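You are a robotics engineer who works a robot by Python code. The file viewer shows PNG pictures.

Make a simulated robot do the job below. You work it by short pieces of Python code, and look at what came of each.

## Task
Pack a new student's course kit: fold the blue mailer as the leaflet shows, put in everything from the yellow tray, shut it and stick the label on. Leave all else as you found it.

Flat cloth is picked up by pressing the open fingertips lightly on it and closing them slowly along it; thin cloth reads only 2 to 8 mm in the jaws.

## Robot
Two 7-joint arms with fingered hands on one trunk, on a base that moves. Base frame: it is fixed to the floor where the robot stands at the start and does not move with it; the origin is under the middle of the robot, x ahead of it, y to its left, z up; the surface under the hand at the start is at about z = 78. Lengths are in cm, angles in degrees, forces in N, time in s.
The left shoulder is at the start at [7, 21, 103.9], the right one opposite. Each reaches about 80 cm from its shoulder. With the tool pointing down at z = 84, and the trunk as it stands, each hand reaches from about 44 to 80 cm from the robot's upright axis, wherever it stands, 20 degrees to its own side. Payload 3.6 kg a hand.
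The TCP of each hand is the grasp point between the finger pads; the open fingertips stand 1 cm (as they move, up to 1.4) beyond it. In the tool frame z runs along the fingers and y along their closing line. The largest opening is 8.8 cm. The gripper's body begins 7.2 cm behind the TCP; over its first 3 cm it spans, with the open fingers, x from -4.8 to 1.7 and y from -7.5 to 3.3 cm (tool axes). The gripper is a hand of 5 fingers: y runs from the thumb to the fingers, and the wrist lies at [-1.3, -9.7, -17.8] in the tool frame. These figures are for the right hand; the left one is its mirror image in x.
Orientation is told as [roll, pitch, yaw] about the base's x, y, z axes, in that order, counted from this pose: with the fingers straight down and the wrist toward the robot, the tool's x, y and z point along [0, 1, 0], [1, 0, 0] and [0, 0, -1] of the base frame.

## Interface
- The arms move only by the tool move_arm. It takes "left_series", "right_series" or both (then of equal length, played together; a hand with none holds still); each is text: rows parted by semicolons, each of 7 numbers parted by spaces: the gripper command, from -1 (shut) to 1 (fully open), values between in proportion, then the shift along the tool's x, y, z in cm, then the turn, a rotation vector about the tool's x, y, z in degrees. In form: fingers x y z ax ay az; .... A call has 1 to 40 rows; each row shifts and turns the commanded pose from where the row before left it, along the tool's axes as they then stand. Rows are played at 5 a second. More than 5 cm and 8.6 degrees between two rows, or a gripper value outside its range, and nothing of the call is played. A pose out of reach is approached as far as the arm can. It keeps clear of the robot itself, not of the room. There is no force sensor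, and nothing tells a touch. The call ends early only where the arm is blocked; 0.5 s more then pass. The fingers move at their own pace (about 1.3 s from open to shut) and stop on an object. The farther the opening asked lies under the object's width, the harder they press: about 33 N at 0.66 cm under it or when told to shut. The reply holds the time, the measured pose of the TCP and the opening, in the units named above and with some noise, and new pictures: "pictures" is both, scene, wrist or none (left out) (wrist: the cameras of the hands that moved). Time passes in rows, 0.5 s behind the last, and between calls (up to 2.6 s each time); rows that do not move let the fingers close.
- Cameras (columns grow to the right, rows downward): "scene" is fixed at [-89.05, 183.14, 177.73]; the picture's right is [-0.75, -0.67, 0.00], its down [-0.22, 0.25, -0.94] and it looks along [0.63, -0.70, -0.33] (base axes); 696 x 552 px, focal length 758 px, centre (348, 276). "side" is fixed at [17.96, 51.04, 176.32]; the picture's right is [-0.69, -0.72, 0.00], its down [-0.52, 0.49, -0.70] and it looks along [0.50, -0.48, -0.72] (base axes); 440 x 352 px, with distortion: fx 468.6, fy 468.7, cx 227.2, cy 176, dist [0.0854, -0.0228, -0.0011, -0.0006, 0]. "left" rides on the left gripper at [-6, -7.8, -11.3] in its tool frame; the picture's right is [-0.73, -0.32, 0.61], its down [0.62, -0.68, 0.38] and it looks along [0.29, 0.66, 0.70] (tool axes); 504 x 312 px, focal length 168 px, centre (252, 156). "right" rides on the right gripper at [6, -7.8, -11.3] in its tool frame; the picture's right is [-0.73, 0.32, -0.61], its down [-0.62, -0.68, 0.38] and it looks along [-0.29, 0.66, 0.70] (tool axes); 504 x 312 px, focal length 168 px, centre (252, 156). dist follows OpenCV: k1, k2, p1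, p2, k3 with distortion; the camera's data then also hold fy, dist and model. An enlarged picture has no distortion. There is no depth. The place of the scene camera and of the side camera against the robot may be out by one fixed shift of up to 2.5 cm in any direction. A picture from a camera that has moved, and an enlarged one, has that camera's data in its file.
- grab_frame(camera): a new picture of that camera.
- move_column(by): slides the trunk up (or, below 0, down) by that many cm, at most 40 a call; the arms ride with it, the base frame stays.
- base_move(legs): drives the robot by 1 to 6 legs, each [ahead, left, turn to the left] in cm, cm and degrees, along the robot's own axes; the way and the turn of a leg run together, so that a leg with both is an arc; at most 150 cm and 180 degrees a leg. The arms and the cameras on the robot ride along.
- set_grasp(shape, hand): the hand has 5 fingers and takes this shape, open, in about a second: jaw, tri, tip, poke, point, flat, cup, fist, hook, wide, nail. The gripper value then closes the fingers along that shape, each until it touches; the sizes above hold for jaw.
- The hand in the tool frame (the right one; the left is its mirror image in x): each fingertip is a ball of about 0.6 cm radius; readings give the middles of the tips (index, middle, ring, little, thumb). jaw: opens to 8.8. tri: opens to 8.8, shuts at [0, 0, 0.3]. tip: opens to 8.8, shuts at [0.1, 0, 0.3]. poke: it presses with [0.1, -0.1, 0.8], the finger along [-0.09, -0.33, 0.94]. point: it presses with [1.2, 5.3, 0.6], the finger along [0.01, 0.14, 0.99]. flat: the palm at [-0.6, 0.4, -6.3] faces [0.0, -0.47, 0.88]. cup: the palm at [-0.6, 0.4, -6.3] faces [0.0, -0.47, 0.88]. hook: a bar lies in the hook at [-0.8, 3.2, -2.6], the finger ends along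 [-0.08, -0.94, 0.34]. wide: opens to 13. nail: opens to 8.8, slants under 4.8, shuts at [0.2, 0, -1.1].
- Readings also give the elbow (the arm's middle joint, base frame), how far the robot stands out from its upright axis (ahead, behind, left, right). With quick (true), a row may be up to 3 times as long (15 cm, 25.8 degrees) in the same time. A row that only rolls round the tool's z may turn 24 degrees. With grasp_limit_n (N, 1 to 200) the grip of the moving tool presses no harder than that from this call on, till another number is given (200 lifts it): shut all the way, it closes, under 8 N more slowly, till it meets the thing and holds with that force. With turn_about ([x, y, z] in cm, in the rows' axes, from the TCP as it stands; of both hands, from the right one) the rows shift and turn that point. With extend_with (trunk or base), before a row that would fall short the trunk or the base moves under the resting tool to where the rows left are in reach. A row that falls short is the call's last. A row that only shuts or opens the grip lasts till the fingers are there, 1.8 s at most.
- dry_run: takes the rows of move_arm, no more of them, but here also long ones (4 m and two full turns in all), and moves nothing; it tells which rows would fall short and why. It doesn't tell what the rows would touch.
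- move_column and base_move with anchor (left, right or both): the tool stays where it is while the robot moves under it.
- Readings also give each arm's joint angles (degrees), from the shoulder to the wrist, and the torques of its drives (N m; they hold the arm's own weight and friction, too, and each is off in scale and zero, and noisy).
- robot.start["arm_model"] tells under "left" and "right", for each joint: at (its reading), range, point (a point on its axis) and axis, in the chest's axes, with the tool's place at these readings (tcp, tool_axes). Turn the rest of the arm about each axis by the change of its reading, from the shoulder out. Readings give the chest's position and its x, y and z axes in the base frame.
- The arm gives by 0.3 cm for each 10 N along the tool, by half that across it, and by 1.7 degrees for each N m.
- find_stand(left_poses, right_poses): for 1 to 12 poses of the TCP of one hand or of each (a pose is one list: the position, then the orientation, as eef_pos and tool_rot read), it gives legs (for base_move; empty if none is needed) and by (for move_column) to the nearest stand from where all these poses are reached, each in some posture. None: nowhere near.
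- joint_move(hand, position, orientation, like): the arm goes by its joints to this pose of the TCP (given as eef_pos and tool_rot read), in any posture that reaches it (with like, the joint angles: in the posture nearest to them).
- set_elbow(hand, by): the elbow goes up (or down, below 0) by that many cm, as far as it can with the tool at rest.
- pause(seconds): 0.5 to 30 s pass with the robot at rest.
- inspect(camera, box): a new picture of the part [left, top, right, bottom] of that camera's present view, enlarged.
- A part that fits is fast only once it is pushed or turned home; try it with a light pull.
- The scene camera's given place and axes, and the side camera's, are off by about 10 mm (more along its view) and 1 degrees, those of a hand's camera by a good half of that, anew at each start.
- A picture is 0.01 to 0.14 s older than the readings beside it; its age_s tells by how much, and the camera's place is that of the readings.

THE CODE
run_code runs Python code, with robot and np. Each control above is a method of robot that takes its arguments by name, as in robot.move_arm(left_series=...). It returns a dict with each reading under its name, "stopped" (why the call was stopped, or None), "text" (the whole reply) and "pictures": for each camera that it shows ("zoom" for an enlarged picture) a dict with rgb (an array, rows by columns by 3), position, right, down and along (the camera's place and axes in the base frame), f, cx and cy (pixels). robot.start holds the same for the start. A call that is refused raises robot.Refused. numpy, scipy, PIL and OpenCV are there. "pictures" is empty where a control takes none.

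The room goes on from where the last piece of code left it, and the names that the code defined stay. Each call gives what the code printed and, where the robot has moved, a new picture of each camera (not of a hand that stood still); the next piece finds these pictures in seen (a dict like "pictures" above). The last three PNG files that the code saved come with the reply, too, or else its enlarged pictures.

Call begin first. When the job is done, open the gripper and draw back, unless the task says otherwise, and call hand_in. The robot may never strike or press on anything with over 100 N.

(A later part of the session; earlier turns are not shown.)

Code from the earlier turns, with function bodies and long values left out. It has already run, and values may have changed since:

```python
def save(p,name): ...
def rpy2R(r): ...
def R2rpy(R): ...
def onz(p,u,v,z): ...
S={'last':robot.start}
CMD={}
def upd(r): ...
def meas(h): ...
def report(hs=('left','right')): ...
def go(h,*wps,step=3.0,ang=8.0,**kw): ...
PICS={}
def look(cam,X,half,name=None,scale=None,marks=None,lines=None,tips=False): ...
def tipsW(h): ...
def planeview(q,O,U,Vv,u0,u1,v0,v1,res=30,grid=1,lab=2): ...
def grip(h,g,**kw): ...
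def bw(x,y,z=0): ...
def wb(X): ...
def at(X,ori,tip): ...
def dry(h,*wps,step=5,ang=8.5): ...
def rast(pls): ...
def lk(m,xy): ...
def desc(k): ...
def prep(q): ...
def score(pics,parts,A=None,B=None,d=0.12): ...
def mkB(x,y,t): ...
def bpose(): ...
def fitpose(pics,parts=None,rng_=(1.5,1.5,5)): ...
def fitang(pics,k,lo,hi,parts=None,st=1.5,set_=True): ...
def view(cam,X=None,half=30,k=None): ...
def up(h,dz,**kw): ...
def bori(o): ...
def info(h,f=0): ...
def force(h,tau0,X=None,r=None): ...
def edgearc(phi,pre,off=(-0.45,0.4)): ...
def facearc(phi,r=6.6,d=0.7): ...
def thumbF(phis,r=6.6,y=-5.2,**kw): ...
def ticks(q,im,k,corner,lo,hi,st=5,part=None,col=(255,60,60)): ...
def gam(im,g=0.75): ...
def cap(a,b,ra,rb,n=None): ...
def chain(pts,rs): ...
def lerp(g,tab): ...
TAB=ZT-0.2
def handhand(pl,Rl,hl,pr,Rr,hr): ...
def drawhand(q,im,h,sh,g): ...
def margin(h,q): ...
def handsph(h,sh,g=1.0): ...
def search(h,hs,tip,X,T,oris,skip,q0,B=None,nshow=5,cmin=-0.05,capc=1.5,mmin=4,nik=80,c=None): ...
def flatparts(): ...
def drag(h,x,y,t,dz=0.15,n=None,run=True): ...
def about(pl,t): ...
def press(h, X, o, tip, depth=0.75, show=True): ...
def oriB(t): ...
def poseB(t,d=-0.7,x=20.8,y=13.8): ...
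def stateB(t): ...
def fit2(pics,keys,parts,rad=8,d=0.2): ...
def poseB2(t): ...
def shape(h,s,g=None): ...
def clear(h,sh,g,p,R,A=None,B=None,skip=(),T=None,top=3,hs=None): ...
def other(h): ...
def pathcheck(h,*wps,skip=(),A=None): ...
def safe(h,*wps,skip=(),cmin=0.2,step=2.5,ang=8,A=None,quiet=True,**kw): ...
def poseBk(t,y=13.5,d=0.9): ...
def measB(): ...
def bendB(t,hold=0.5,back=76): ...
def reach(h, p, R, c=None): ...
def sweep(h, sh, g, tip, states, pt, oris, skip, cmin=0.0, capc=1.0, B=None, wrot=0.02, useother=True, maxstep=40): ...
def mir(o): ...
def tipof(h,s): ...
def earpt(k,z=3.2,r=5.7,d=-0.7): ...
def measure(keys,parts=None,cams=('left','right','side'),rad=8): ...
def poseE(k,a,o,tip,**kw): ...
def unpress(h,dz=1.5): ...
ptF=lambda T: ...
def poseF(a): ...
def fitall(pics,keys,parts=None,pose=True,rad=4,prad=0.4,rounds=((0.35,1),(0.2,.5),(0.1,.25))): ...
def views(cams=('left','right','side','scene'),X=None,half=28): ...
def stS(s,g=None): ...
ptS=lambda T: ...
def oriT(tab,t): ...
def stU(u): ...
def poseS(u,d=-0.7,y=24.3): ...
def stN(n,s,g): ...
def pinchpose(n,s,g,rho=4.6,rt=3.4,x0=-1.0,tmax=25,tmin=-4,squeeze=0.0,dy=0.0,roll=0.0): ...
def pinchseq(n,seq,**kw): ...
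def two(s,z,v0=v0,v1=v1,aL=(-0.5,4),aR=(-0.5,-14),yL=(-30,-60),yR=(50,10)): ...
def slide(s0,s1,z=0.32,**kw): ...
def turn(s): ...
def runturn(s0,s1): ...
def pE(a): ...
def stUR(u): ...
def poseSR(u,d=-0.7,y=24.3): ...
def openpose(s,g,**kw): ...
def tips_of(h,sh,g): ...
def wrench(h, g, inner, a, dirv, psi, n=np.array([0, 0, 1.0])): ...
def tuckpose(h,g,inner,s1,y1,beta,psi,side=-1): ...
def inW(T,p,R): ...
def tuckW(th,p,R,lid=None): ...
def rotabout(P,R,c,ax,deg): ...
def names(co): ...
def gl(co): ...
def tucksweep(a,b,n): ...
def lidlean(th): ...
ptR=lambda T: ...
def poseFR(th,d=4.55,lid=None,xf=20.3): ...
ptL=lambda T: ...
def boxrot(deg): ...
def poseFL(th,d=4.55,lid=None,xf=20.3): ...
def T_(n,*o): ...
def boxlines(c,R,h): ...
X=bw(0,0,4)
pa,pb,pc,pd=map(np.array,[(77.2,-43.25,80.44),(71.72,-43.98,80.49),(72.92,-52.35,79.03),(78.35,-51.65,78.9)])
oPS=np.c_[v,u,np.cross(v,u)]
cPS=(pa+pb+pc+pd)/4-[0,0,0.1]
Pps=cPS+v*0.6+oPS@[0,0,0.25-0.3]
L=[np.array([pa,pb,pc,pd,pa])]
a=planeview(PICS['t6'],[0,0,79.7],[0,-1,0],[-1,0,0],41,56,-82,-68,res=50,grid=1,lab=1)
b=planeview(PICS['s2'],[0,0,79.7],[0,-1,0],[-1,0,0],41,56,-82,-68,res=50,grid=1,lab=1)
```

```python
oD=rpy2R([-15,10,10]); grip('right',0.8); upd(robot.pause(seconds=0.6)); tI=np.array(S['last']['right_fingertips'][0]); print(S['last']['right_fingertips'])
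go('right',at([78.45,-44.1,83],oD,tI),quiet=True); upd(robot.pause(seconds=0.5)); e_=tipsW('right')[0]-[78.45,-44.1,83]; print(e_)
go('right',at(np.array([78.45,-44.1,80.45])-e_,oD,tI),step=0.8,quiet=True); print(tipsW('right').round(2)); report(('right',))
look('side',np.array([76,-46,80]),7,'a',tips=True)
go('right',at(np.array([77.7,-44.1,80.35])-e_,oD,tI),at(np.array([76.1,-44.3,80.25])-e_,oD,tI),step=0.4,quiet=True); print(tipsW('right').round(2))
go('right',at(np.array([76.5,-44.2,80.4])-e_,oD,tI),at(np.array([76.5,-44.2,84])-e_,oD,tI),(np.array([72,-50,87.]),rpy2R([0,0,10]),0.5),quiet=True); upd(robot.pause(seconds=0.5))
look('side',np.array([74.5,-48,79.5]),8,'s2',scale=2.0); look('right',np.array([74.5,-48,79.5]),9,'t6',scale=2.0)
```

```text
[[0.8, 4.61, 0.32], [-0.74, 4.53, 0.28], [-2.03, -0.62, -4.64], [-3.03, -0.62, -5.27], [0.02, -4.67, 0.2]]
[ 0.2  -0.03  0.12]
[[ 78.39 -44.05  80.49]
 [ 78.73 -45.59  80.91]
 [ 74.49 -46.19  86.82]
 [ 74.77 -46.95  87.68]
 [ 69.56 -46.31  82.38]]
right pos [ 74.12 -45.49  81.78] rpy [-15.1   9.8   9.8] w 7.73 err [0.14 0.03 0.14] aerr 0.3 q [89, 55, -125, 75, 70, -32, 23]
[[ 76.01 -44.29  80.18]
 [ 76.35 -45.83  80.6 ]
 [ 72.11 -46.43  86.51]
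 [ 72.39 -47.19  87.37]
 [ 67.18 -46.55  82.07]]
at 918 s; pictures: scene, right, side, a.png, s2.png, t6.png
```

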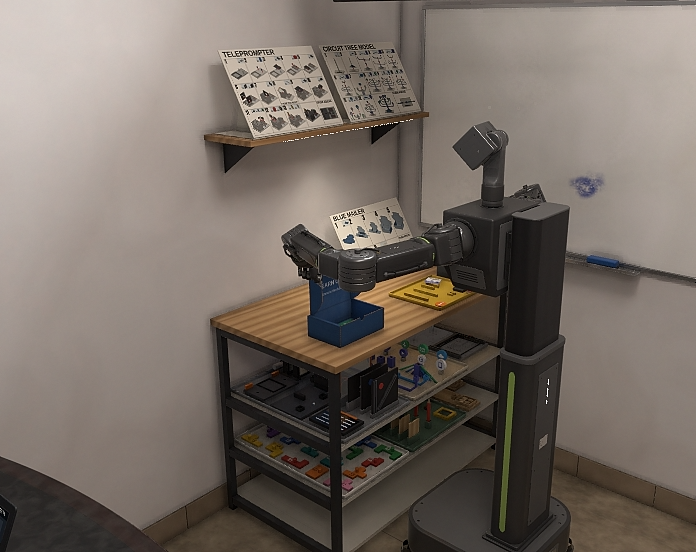

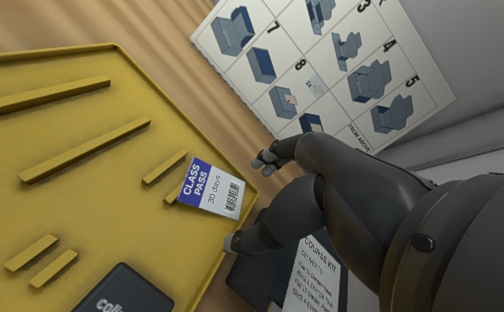

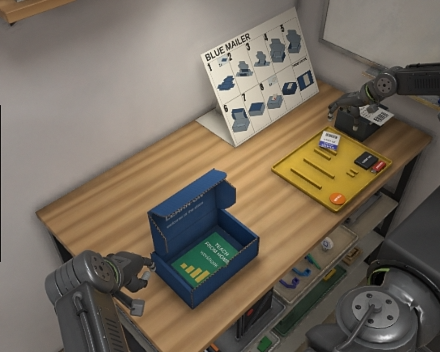

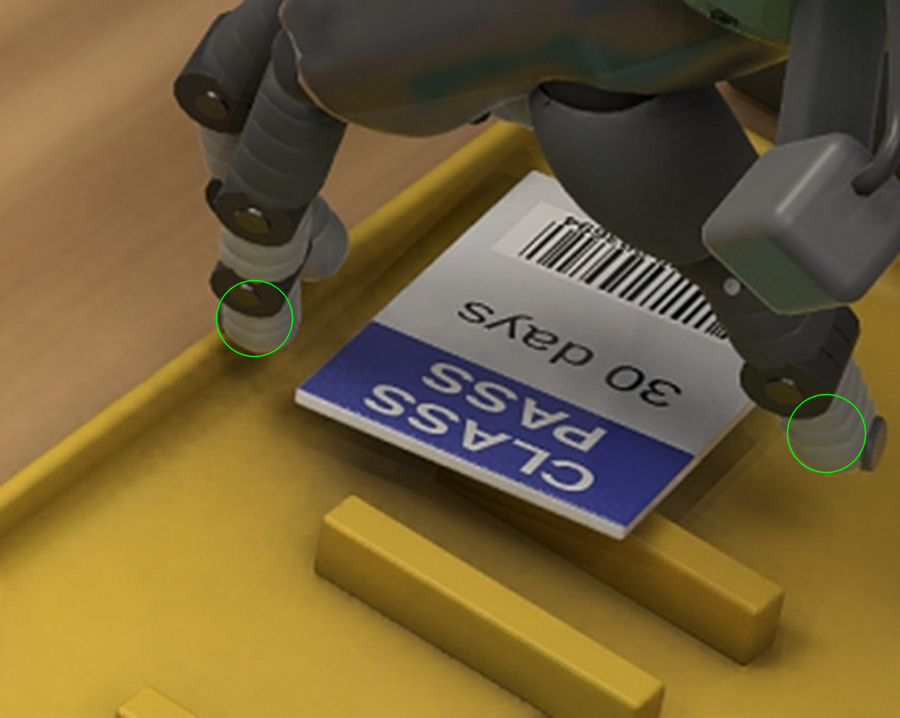

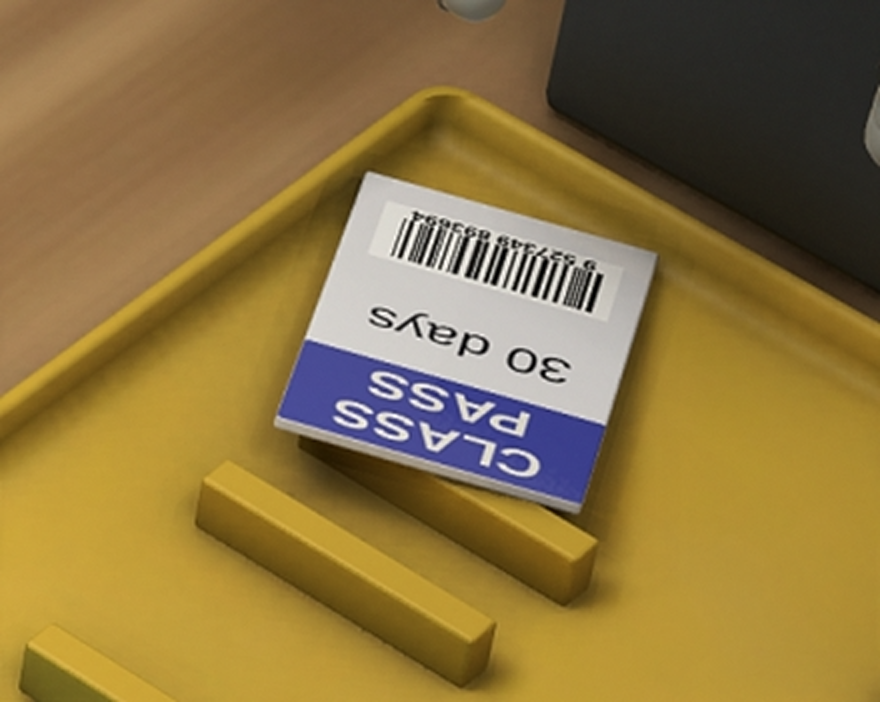

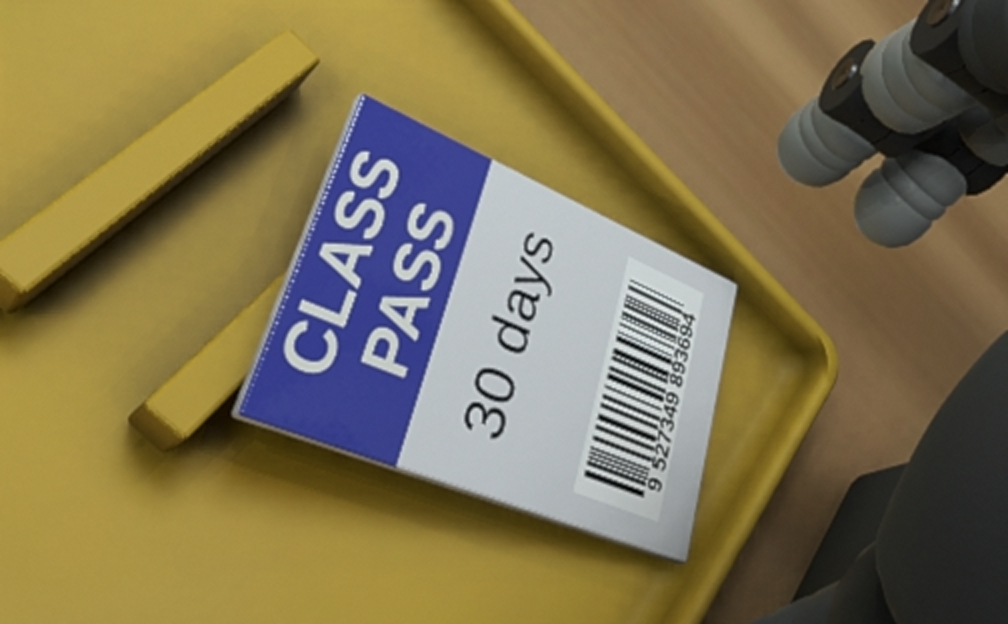

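```python
pa=T_('a',('s2',276,417),('t6',362,94))[0]; pb=T_('b',('s2',581,505),('t6',234,413))[0]; pc=T_('c',('s2',657,252),('t6',686,560))[0]; pd=T_('d',('s2',368,172),('t6',736,285))[0]
u=(pa+pd-pb-pc); print(np.linalg.norm(u)/2); u/=np.linalg.norm(u); v=(pa+pb-pc-pd); v-=u*(v@u); v/=np.linalg.norm(v); oPS=np.c_[v,u,np.cross(v,u)]; cPS=(pa+pb+pc+pd)/4-[0,0,0.1]
print(R2rpy(oPS),cPS)
Pps=cPS+v*1.2+oPS@[0,0,0.2-0.3]
print((Pps+np.array([[0.7,3.75,.3],[-.75,3.75,.3],[0,-3.75,.2]])@oPS.T).round(2),clear('right','tri',0.45,Pps,oPS,skip=[('*','tray')]))
```

```text
a (array([ 74.96, -43.53,  80.39]), np.float64(0.030893178599749164))
b (array([ 69.93, -45.89,  80.07]), np.float64(0.022336547250370892))
c (array([ 73.86, -53.76,  78.88]), np.float64(0.03831903183201565))
d (array([ 78.75, -51.31,  79.29]), np.float64(0.04944758446104379))
5.529190621583861
[ 7.49 -3.82 25.84] [ 74.37 -48.62  79.56]
[[ 76.91 -45.28  79.86]
 [ 77.54 -46.56  79.67]
 [ 70.48 -49.17  79.36]] [(0.65, 't4', 'table'), (1.45, 'palm', 'disp'), (14.59, 'f1', 'leaf')]
at 918 s; pictures: none, as the robot has not moved
```

```python
go('right',(Pps+[0,0,3.5],oPS,0.48),quiet=True); upd(robot.pause(seconds=0.5)); e_=meas('right')[0]-CMD['right'][0]; print(e_.round(2))
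go('right',(Pps-[e_[0],e_[1],0.05],oPS),step=0.8,quiet=True); report(('right',)); print(tipsW('right').round(2))
L=[np.array([pa,pb,pc,pd,pa])]
if (meas('right')[0]-CMD['right'][0])[2]<0.4:
    go('right',(None,None,0.0,6),quiet=True,grasp_limit_n=5); upd(robot.pause(seconds=1.0)); report(('right',)); print(tipsW('right').round(2))
    look('side',cPS+[0,0,1],7,'a',lines=L,tips=True)
    go('right',(CMD['right'][0]+[0,0,2.4],None),step=0.8,quiet=True); report(('right',)); print(S['last']['right_fingertips'])
look('side',cPS+[0,0,3],7,'b',tips=True); look('right',cPS+[0,0,2],8,'c',tips=True)
```

```text
[ 0.14 -0.04  0.09]
right pos [ 73.68 -47.6   80.  ] rpy [ 7.6 -3.8 26. ] w 6.74 err [-0.02 -0.06  0.24] aerr 0.2 q [62, 57, -90, 47, 142, -41, -65]
[[ 76.79 -45.21  79.91]
 [ 77.56 -46.61  79.91]
 [ 74.02 -50.36  84.28]
 [ 74.42 -51.47  84.71]
 [ 70.12 -49.26  79.34]]
right pos [ 73.68 -47.6   79.99] rpy [ 7.6 -3.8 26. ] w 5.34 err [-0.02 -0.06  0.23] aerr 0.2 q [62, 57, -90, 47, 142, -41, -65]
[[ 76.26 -45.37  80.07]
 [ 76.96 -46.82  79.83]
 [ 74.27 -50.43  85.06]
 [ 74.57 -51.42  85.22]
 [ 70.75 -48.95  79.47]]
right pos [ 73.61 -47.6   82.21] rpy [ 7.6 -3.8 26. ] w 5.34 err [-0.09 -0.06  0.05] aerr 0.2 q [65, 60, -91, 52, 139, -41, -61]
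[[0.85, 3.3, 0.25], [-0.78, 3.27, 0.28], [-2.1, -0.37, -5.43], [-3.09, -0.52, -5.74], [0.03, -3.25, 0.31]]
at 926 s; pictures: scene, right, side, a.png, b.png, c.png
```

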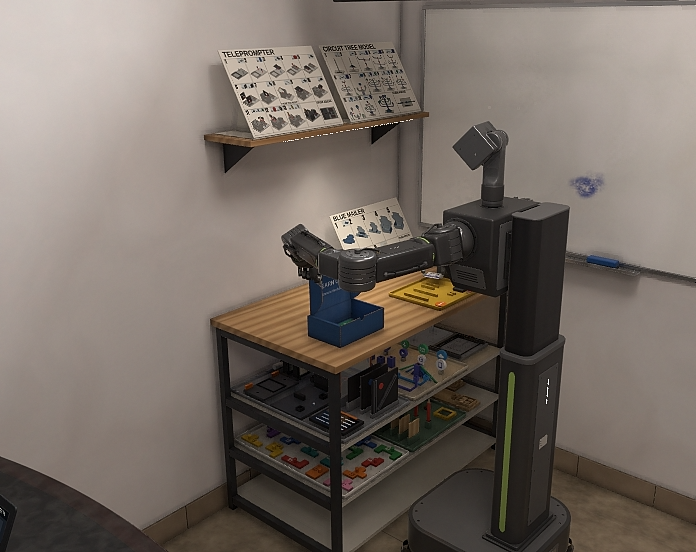

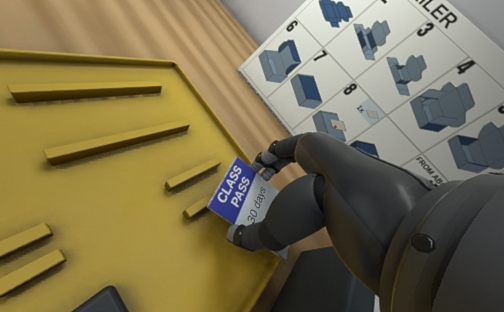

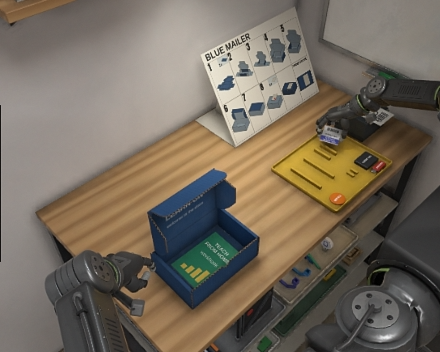

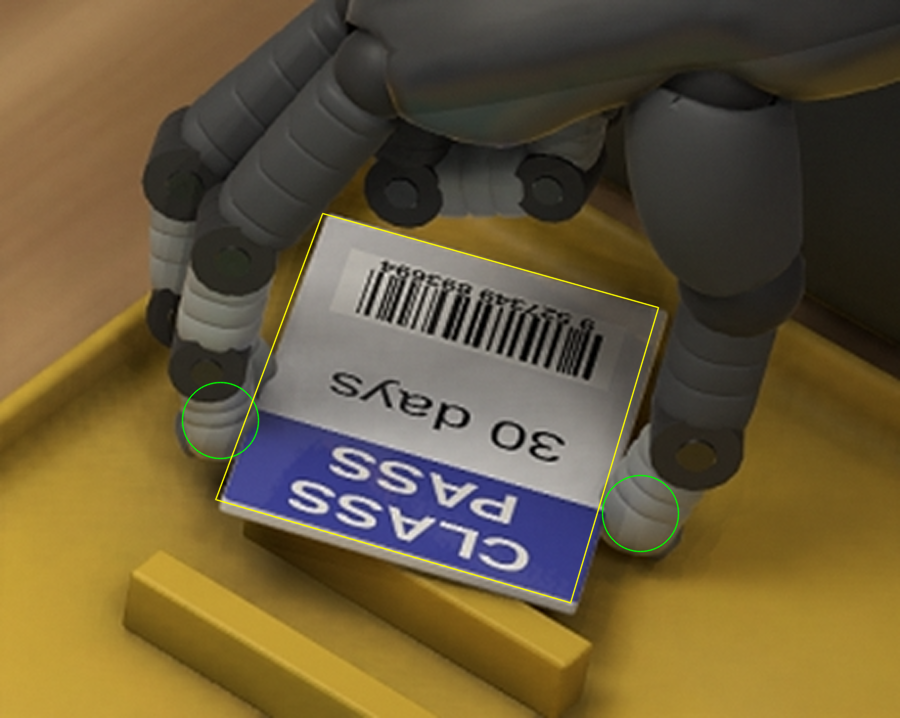

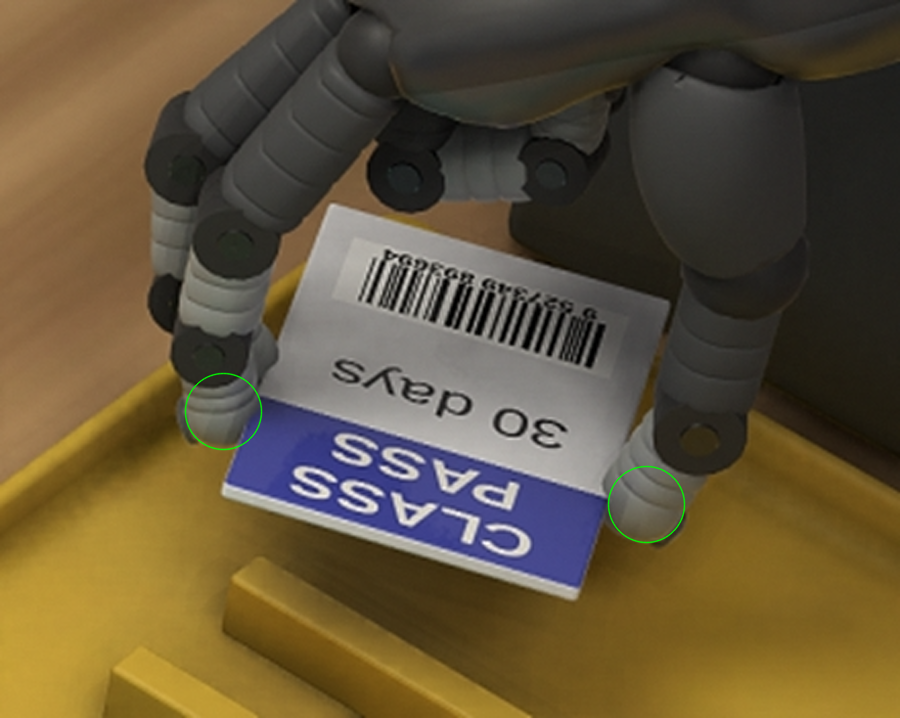

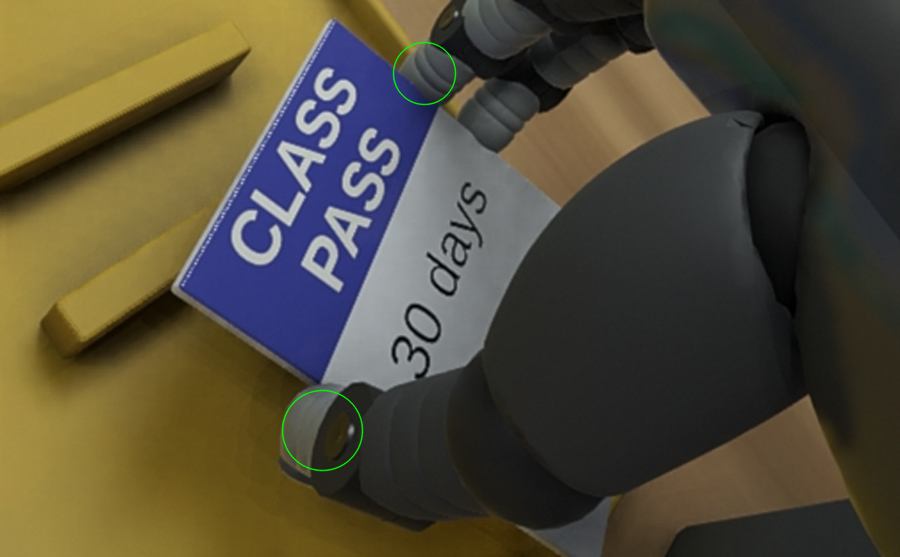

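```python
def carry(x,y,z,yaw=0,first=()):
    o=bori([0,0,yaw]); P=bw(x,y,z)
    w=list(first)+[(np.array([60.5,-12,89.5]),rpy2R([0,0,10])),(np.array([61.5,P[1],89.5]),o),(np.array([P[0],P[1],88.8]),o),(P+[0,0,2],o)]
    c,hh=pathcheck('right',*w)
    if c<0.3 or hh<1.5 or not dry('right',*w,(P,o)): raise RuntimeError('tight')
    go('right',*w,step=2.2,ang=6,quiet=True); e=meas('right')[0]-CMD['right'][0]
    go('right',(P-e*[1,1,0.5],o),step=0.7,quiet=True); report(('right',)); print(wb(tipsW('right')).round(2))
def leave(g):
    go('right',(None,None,g,3),quiet=True); upd(robot.pause(seconds=0.5)); P=CMD['right'][0]
    w=[(P+[0,0,2],None),(np.array([P[0]-0.5,P[1],89.5]),None),(np.array([60,min(P[1],6),91]),None)]
    pathcheck('right',*w); go('right',*w,step=2,quiet=True)
carry(1.7,3.5,2.2,first=[(np.array([72,-44,85.]),rpy2R([0,0,20])),(np.array([67,-30,86.5]),rpy2R([0,0,15]))])
X=bw(0,1,3); look('side',X,12,'a',tips=True); look('left',X,12,'b',tips=True)
```

```text
path right (-0.08, 'f1', 'B', '115/115') other hand (6.9, 'cam', 't0')
Traceback (most recent call last):
  File "code149", line 12, in <module>
    carry(1.7,3.5,2.2,first=[(np.array([72,-44,85.]),rpy2R([0,0,20])),(np.array([67,-30,86.5]),rpy2R([0,0,15]))])
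    ~~~~~^^^^^^^^^^^^^^^^^^^^^^^^^^^^^^^^^^^^^^^^^^^^^^^^^^^^^^^^^^^^^^^^^^^^^^^^^^^^^^^^^^^^^^^^^^^^^^^^^^^^^^^^
  File "code149", line 5, in carry
    if c<0.3 or hh<1.5 or not dry('right',*w,(P,o)): raise RuntimeError('tight')
                                                     ^^^^^^^^^^^^^^^^^^^^^^^^^^^
RuntimeError: tight
at 926 s; pictures: none, as the robot has not moved
```

```python
carry(0.5,3.6,2.2,first=[(np.array([72,-44,85.]),rpy2R([0,0,20])),(np.array([67,-30,86.5]),rpy2R([0,0,15]))])
X=bw(0,1,3); look('side',X,12,'a',tips=True); look('left',X,12,'b',tips=True)
```

```text
path right (0.26, 't4', 'tray', '1/114') other hand (7.0, 'cam', 't0')
Traceback (most recent call last):
  File "code150", line 1, in <module>
    carry(0.5,3.6,2.2,first=[(np.array([72,-44,85.]),rpy2R([0,0,20])),(np.array([67,-30,86.5]),rpy2R([0,0,15]))])
    ~~~~~^^^^^^^^^^^^^^^^^^^^^^^^^^^^^^^^^^^^^^^^^^^^^^^^^^^^^^^^^^^^^^^^^^^^^^^^^^^^^^^^^^^^^^^^^^^^^^^^^^^^^^^^
  File "code149", line 5, in carry
    if c<0.3 or hh<1.5 or not dry('right',*w,(P,o)): raise RuntimeError('tight')
                                                     ^^^^^^^^^^^^^^^^^^^^^^^^^^^
RuntimeError: tight
at 926 s; pictures: none, as the robot has not moved
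```

```python
go('right',(CMD['right'][0]+[0,0,1.5],None),step=0.8,quiet=True)
carry(0.5,3.6,2.2,first=[(np.array([72,-44,85.]),rpy2R([0,0,20])),(np.array([67,-30,86.5]),rpy2R([0,0,15]))])
X=bw(0,1,3); look('side',X,12,'a',tips=True); look('left',X,12,'b',tips=True)
```

```text
path right (1.12, 'f1', 'B', '113/113') other hand (6.9, 'cam', 't0')
dry right 19 ok
right pos [68.52 12.82 80.55] rpy [-0.1 -0.1 -0.1] w 4.44 err [0.17 0.07 0.04] aerr 0.1 q [64, -10, -97, 65, 29, -73, 88]
[[ 3.38  4.41  2.11]
 [ 3.25  2.93  1.99]
 [ 0.08  1.64  6.92]
 [-0.28  0.72  7.44]
 [-2.39  3.72  1.97]]
at 936 s; pictures: scene, right, side, a.png, b.png
```

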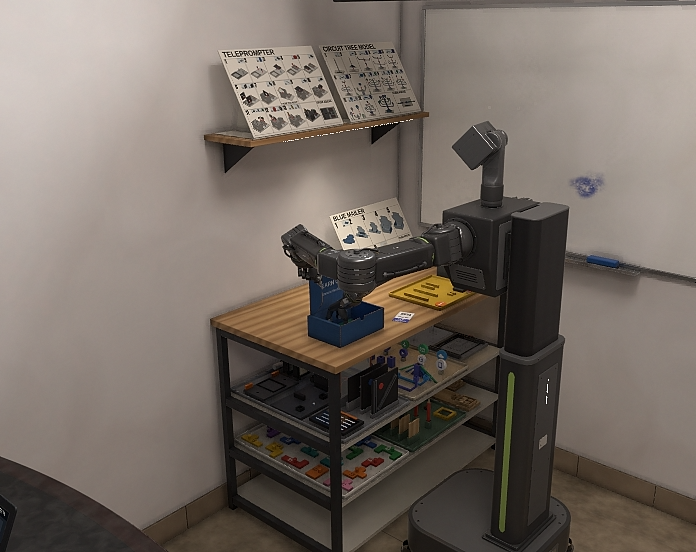

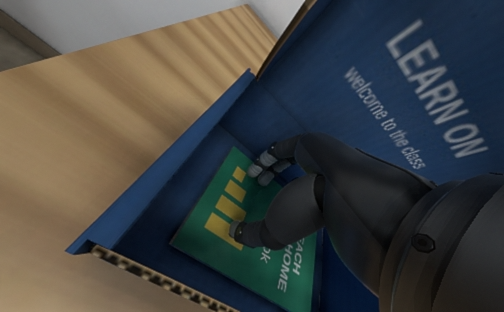

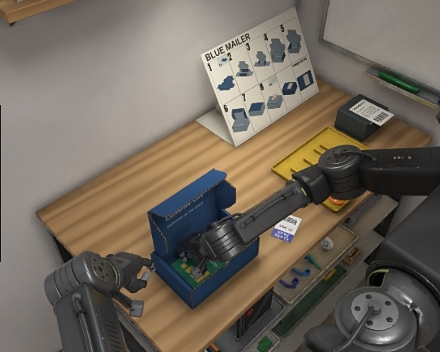

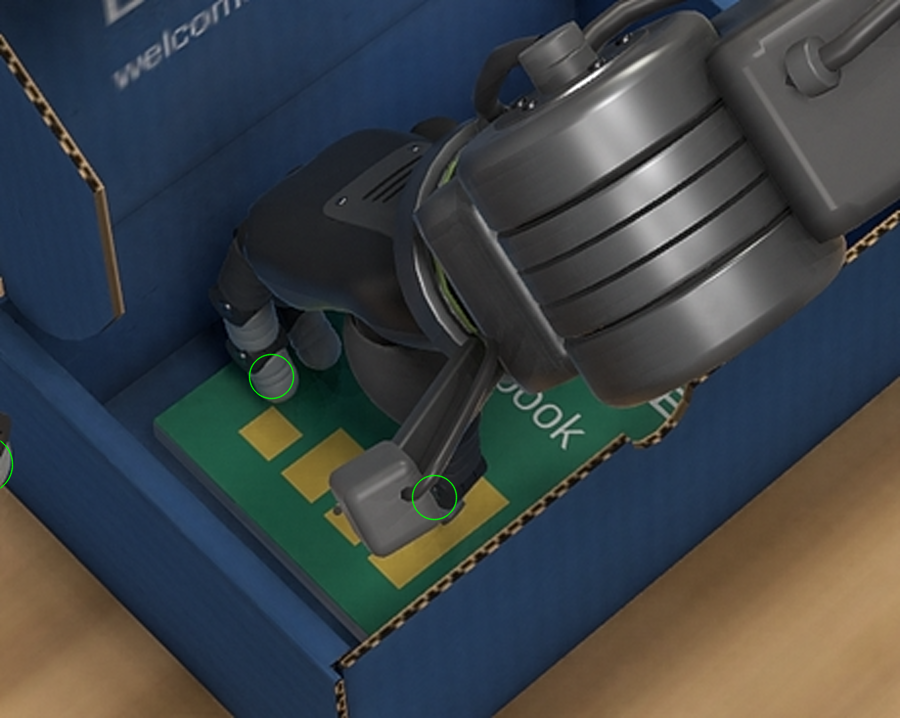

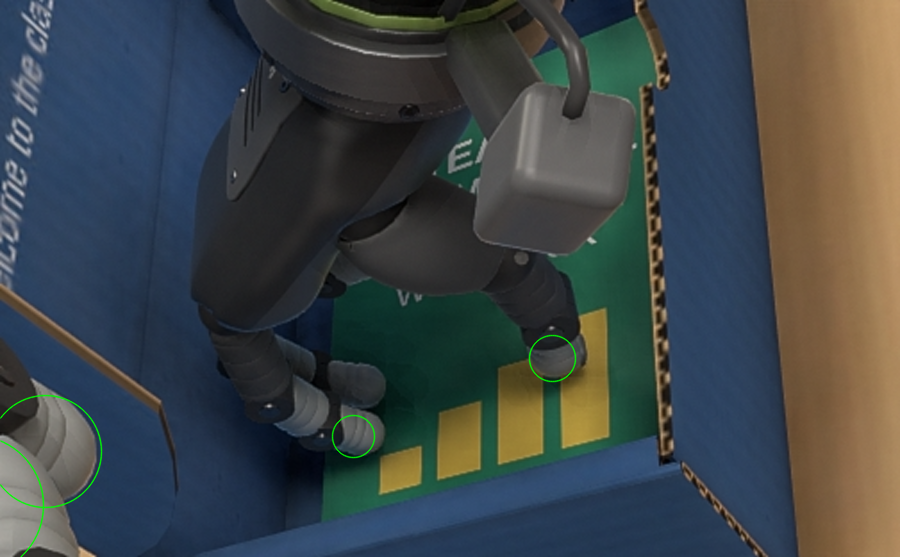

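```python
leave(0.0)
safe('right',(np.array([64,-18,92.]),rpy2R([0,0,10]),0.5)); upd(robot.pause(seconds=0.5))
look('side',np.array([57,-11,78.4]),9,'s2',scale=2.0); look('right',np.array([57,-11,78.4]),11,'t6',scale=2.0)
```

```text
path right (1.28, 'f1', 'B', '3/29') other hand (6.9, 'cam', 't0')
path right (1.95, 'f1', 'fR', '11/35') other hand (17.0, 'cam', 't0')
dry right 5 ok
at 944 s; pictures: scene, right, side, s2.png, t6.png
```

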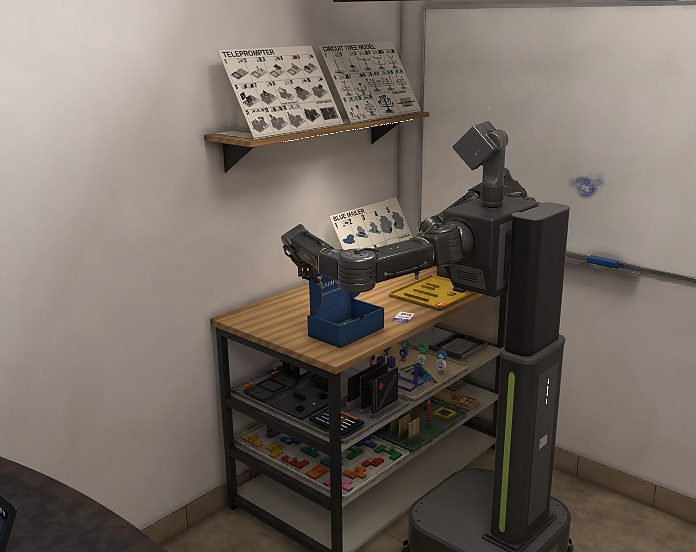

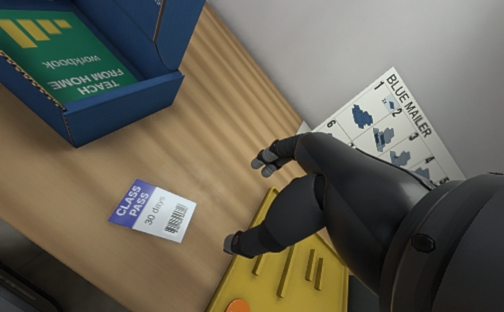

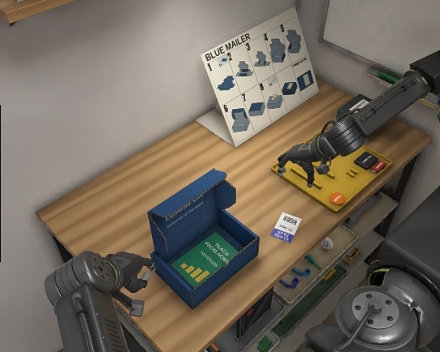

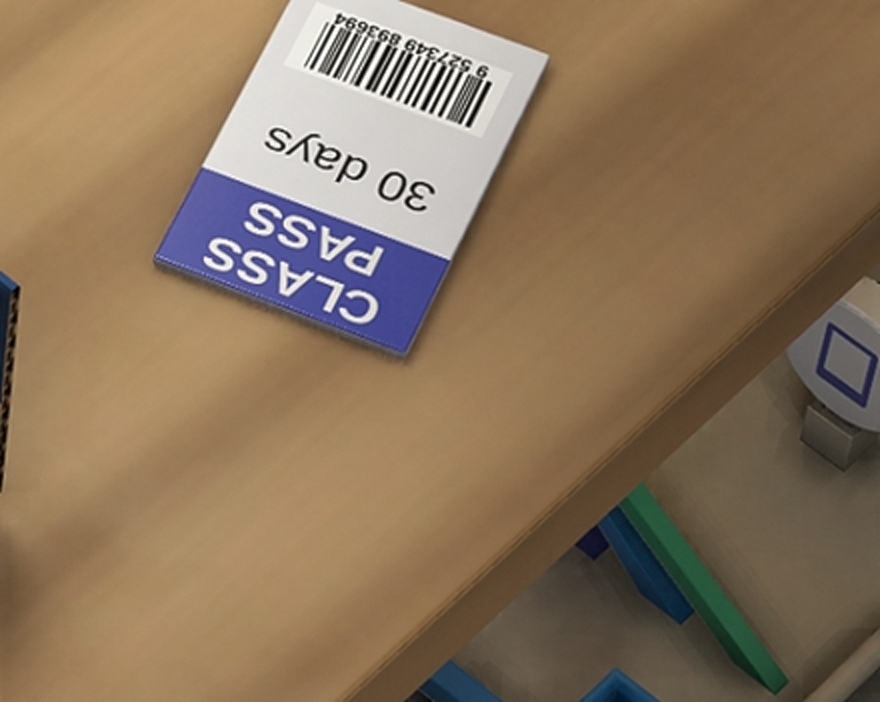

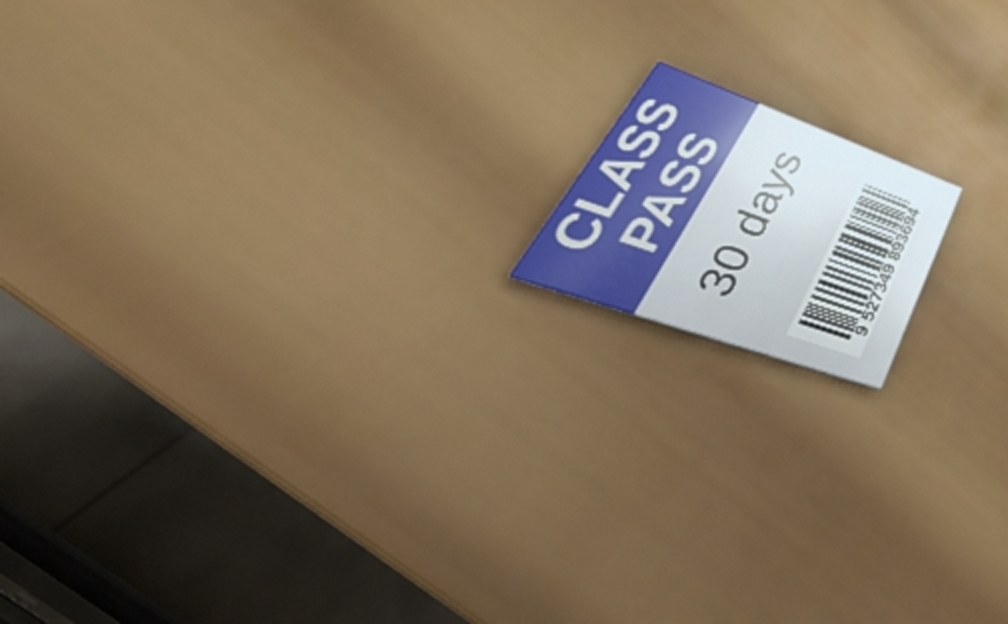

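```python
zc=TAB+0.2
pa=T_('a',('s2',156,259),('t6',659,62))[0]; pb=T_('b',('s2',407,353),('t6',510,276))[0]; pc=T_('c',('s2',549,54),('t6',881,388))[0]
pd=onz(PICS['t6'],963,188,zc); print(pd)
for uv in [(0,283),(240,452),(470,620)]: print(onz(PICS['t6'],*uv,TAB))
for uv in [(345,700),(600,462),(880,212)]: print(onz(PICS['s2'],*uv,TAB))
u=(pa+pd-pb-pc); u[2]=0; u/=np.linalg.norm(u); yawP=np.degrees(np.arctan2(u[1],u[0])); cPS=(pa+pb+pc+pd)/4; cPS[2]=TAB+0.1; print(yawP,cPS)
print(S['last']['right_fingertips'])
```

```text
a (array([62.7 , -8.59, 78.32]), np.float64(0.03107772698580413))
b (array([ 57.5 , -10.49,  78.35]), np.float64(0.03211751188126945))
c (array([ 60.52, -18.66,  78.39]), np.float64(0.009799071852328894))
[ 65.74 -16.78  78.37]
[53.08 -5.06 78.17]
[53.15 -9.9  78.17]
[ 53.15 -15.16  78.17]
[52.92 -3.4  78.17]
[ 53.07 -11.37  78.17]
[ 53.06 -20.53  78.17]
19.95190834515598 [ 61.62 -13.63  78.27]
[[0.74, 3.86, 0.45], [-0.7, 3.87, 0.27], [-2.09, -0.43, -4.64], [-3.01, -0.78, -5.16], [0.0, -3.97, 0.28]]
at 944 s; pictures: none, as the robot has not moved
```

```python
oS=rpy2R([0,0,yawP]); off=np.array([1.0,0,0])   # card centre in the tool frame
P0_=cPS-oS@off; P0_[2]=TAB+0.95
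go('right',(P0_+[0,0,3],oS,0.5),quiet=True); upd(robot.pause(seconds=0.5)); e_=meas('right')[0]-CMD['right'][0]; print(e_.round(2))
go('right',(P0_-e_*[1,1,1]-[0,0,0.08],oS),step=0.7,quiet=True); report(('right',)); print(tipsW('right').round(2))
go('right',(None,None,0.16,4),quiet=True,grasp_limit_n=3); upd(robot.pause(seconds=0.8)); report(('right',)); print(tipsW('right').round(2))
zS=CMD['right'][0][2]; dS=CMD['right'][0]-P0_
def cage(c,yaw):
    o=rpy2R([0,0,yaw]); P=np.array([c[0],c[1],0])-o@off; P[:2]+=dS[:2]; P[2]=zS; return P,o
w=[cage(cPS[:2]+(np.array([59,-14.5])-cPS[:2])*t,yawP+(90-yawP)*t) for t in np.linspace(0,1,15)[1:]]
pathcheck('right',*w,skip=[('*','table')]); dry('right',*w,cage([54.2,-14.5],90))
go('right',*w,quiet=True); report(('right',))
look('side',np.array([58,-14,79]),9,'a',tips=True); look('right',np.array([58,-14,78.4]),9,'b',tips=True)
```

```text
[-0.04 -0.16 -0.02]
right pos [ 62.04 -14.5   79.3 ] rpy [ 0.2 -0.2 19.8] w 6.71 err [ 0.05 -0.09  0.24] aerr 0.3 q [82, 42, -125, 115, 18, -48, 92]
[[ 65.42 -12.49  78.87]
 [ 65.93 -13.8   79.03]
 [ 62.33 -16.63  83.93]
 [ 62.31 -17.62  84.45]
 [ 58.31 -15.84  79.01]]
right pos [ 62.04 -14.52  79.26] rpy [ 0.2 -0.2 19.8] w 5.13 err [ 0.05 -0.11  0.2 ] aerr 0.3 q [82, 42, -125, 114, 18, -48, 92]
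[[ 64.82 -12.77  78.83]
 [ 65.25 -14.11  78.93]
 [ 62.25 -16.68  83.93]
 [ 62.46 -17.71  84.41]
 [ 59.   -15.62  79.04]]
path right (6.71, 'f4', 'tray', '26/28') other hand (40.0, 'cam', 't0')
dry right 15 ok
right pos [ 60.05 -14.49  79.35] rpy [-0.1  0.1 89.9] w 5.16 err [ 0.01 -0.15  0.29] aerr 0.2 q [46, 47, -71, 98, 88, -54, -53]
at 955 s; pictures: scene, right, side, a.png, b.png
```

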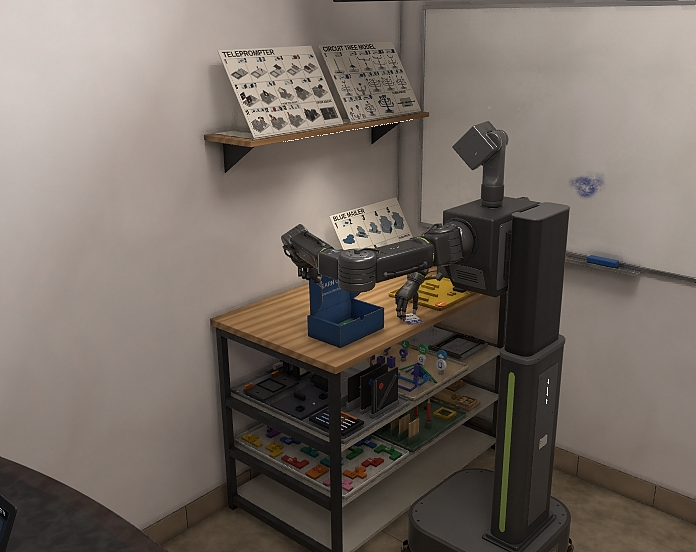

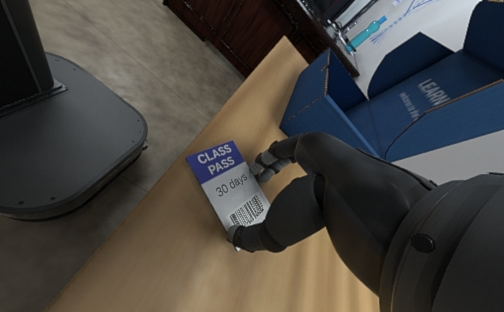

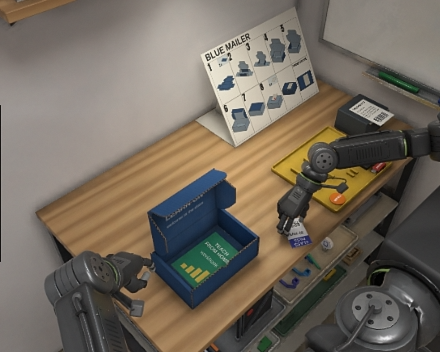

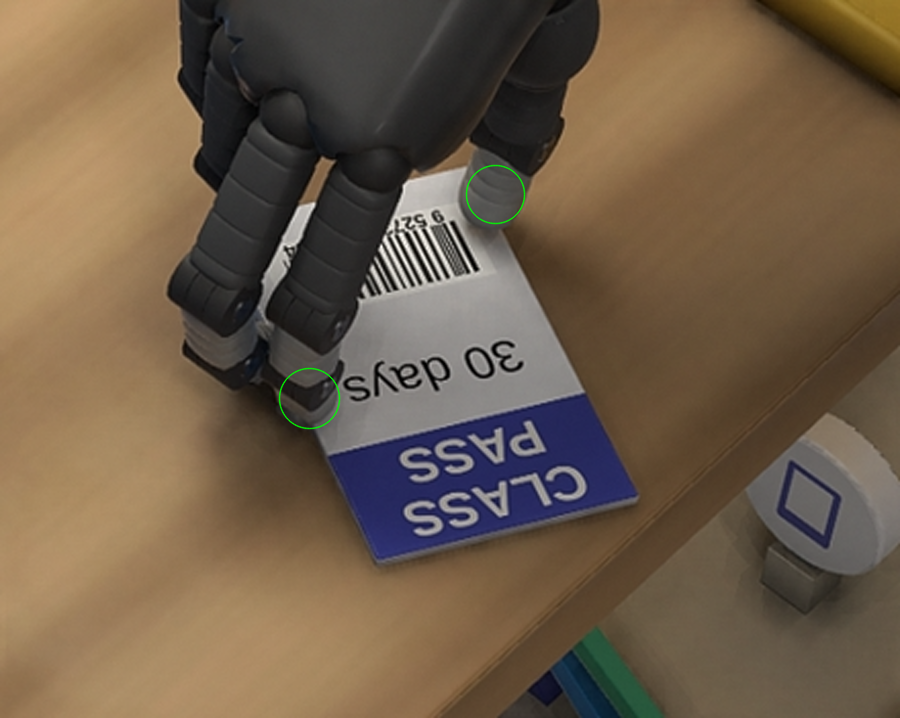

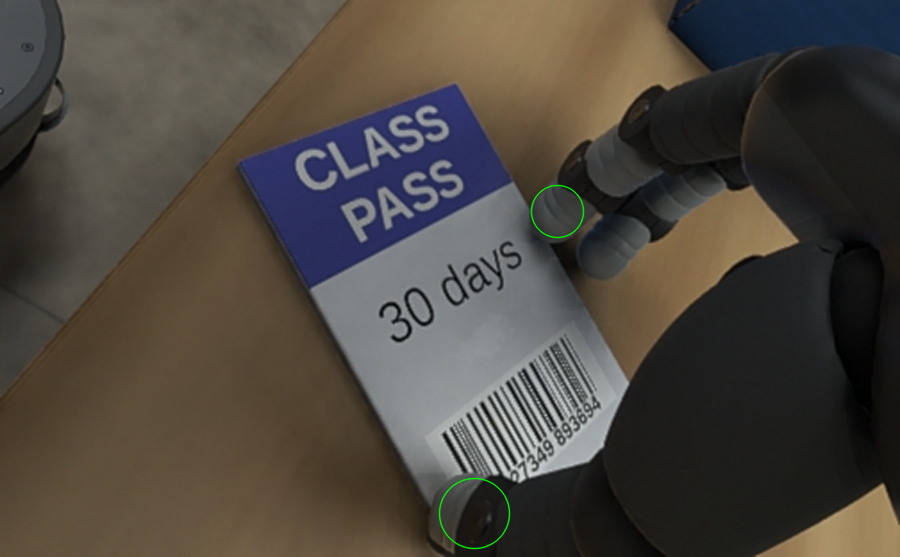

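```python
go('right',(CMD['right'][0]+[0,0,1.5],None),step=0.5,quiet=True)
safe('right',(CMD['right'][0]+[2,-2,4],rpy2R([0,0,50]),1),(np.array([66,-19,90.]),rpy2R([0,0,0]),1),cmin=0.2); upd(robot.pause(seconds=0.5))
look('side',np.array([58,-14,78.4]),9,'s2',scale=2.0); look('right',np.array([58,-14,78.4]),10,'t6',scale=2.0); print(S['last']['right_fingertips'])
```

```text
path right (1.84, 't1', 'table', '1/23') other hand (38.7, 'cam', 't0')
dry right 11 ok
[[0.73, 5.02, 0.2], [-0.75, 5.0, 0.22], [-2.09, -0.52, -4.68], [-3.12, -0.67, -5.16], [-0.02, -5.04, 0.17]]
at 962 s; pictures: scene, right, side, s2.png, t6.png
```

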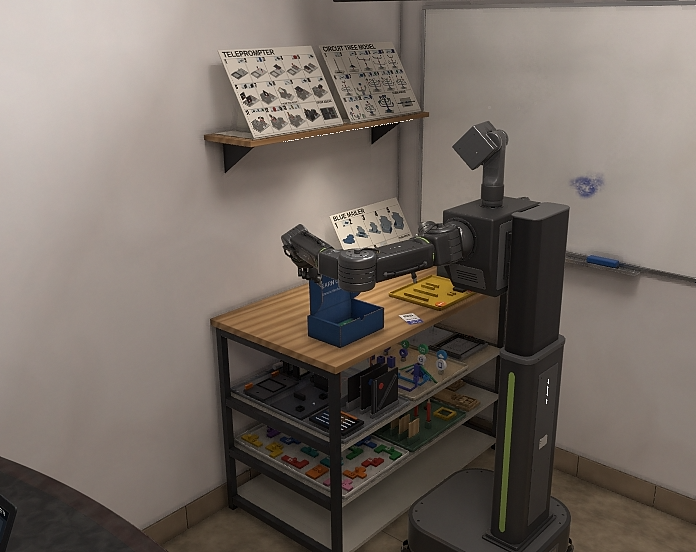

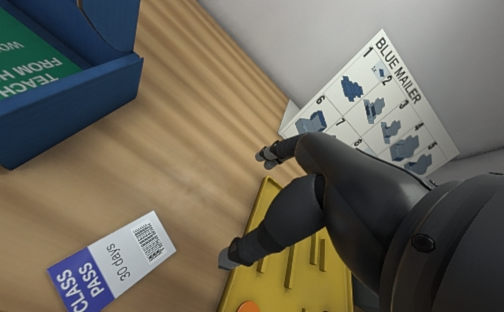

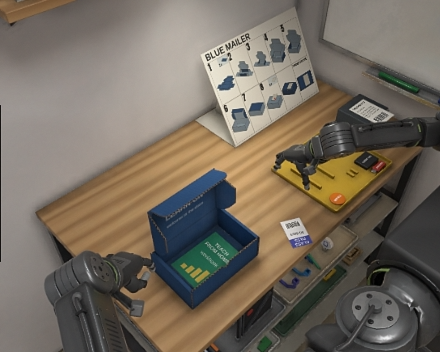

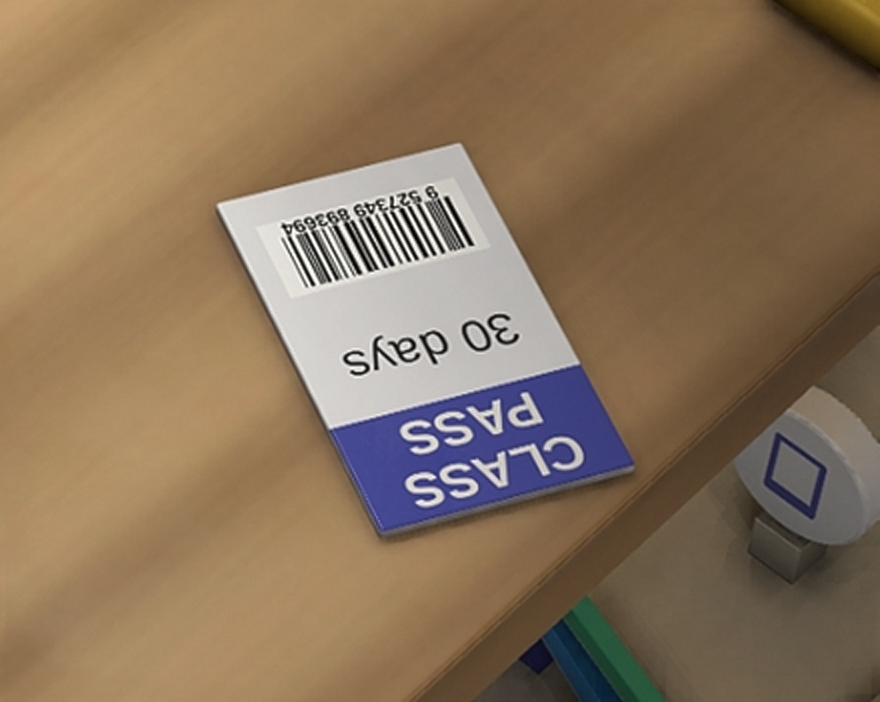

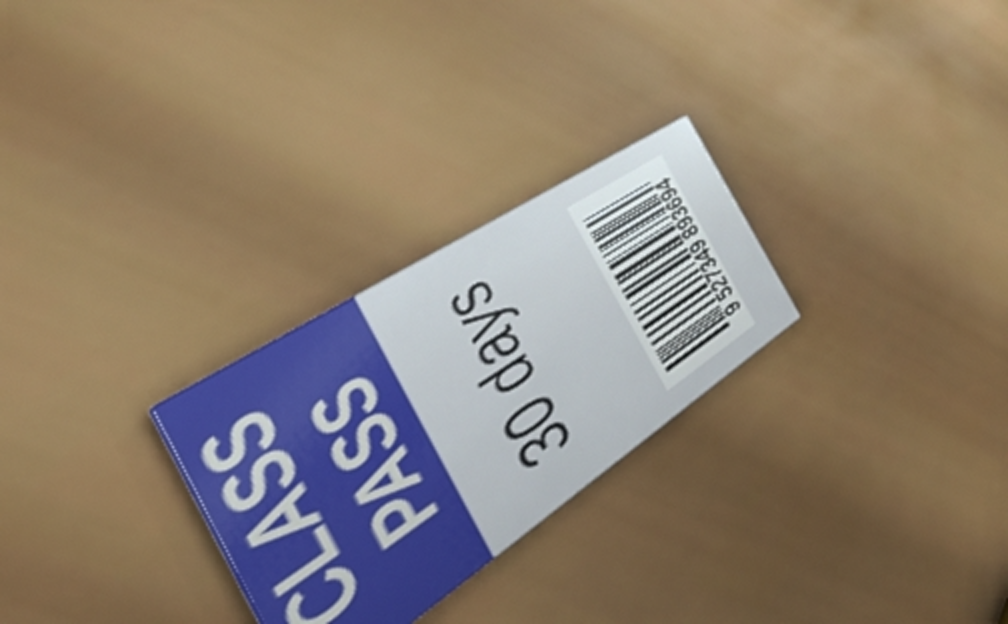

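```python
pa,pb,pc,pd=[onz(PICS['s2'],*uv,zc) for uv in [(381,531),(635,465),(461,143),(217,205)]]
print(np.round([pa,pb,pc,pd],2), onz(PICS['t6'],688,116,zc), onz(PICS['t6'],801,316,zc))
lv=(pc+pd-pa-pb); lv/=np.linalg.norm(lv); yawL=np.degrees(np.arctan2(lv[1],lv[0])); cPS=(pa+pb+pc+pd)/4; print(yawL,cPS)
oD=rpy2R([0,12,yawL+3]); tM=np.array([0,5.0,0.21]); mid=(pc+pd)/2; X0=mid+lv*1.1; X0[2]=TAB+0.6
go('right',at(X0+[0,0,3],oD,tM),quiet=True); upd(robot.pause(seconds=0.5)); e_=meas('right')[0]-CMD['right'][0]; print(e_.round(2))
go('right',at(X0-e_-[0,0,0.1],oD,tM),step=0.7,quiet=True); report(('right',)); print(tipsW('right').round(2))
go('right',(CMD['right'][0]-lv*3.4,None),step=0.4,quiet=True); print(tipsW('right').round(2))
look('side',np.array([55,-13,78.4]),9,'s2',scale=2.0,tips=True); look('right',np.array([55,-13,78.4]),10,'t6',scale=2.0,tips=True)
```

```text
[[ 55.93  -9.7   78.37]
 [ 53.44 -14.62  78.37]
 [ 61.27 -18.54  78.37]
 [ 63.73 -13.57  78.37]] [ 63.66 -13.61  78.37] [ 61.22 -18.55  78.37]
-26.49675522382897 [ 58.59 -14.11  78.37]
[-0.02 -0.06  0.03]
right pos [ 59.11 -14.56  79.95] rpy [ -0.1  11.8 -23.5] w 8.05 err [ 0.05 -0.    0.06] aerr 0.2 q [81, 35, -119, 116, 42, -75, 120]
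[[ 63.87 -15.83  78.73]
 [ 63.26 -17.18  78.71]
 [ 58.69 -16.65  84.64]
 [ 58.24 -17.57  85.14]
 [ 54.55 -12.6   80.81]]
[[ 60.86 -14.37  78.8 ]
 [ 60.25 -15.72  78.79]
 [ 55.67 -15.17  84.72]
 [ 55.22 -16.09  85.22]
 [ 51.54 -11.12  80.88]]
at 974 s; pictures: scene, right, side, s2.png, t6.png
```

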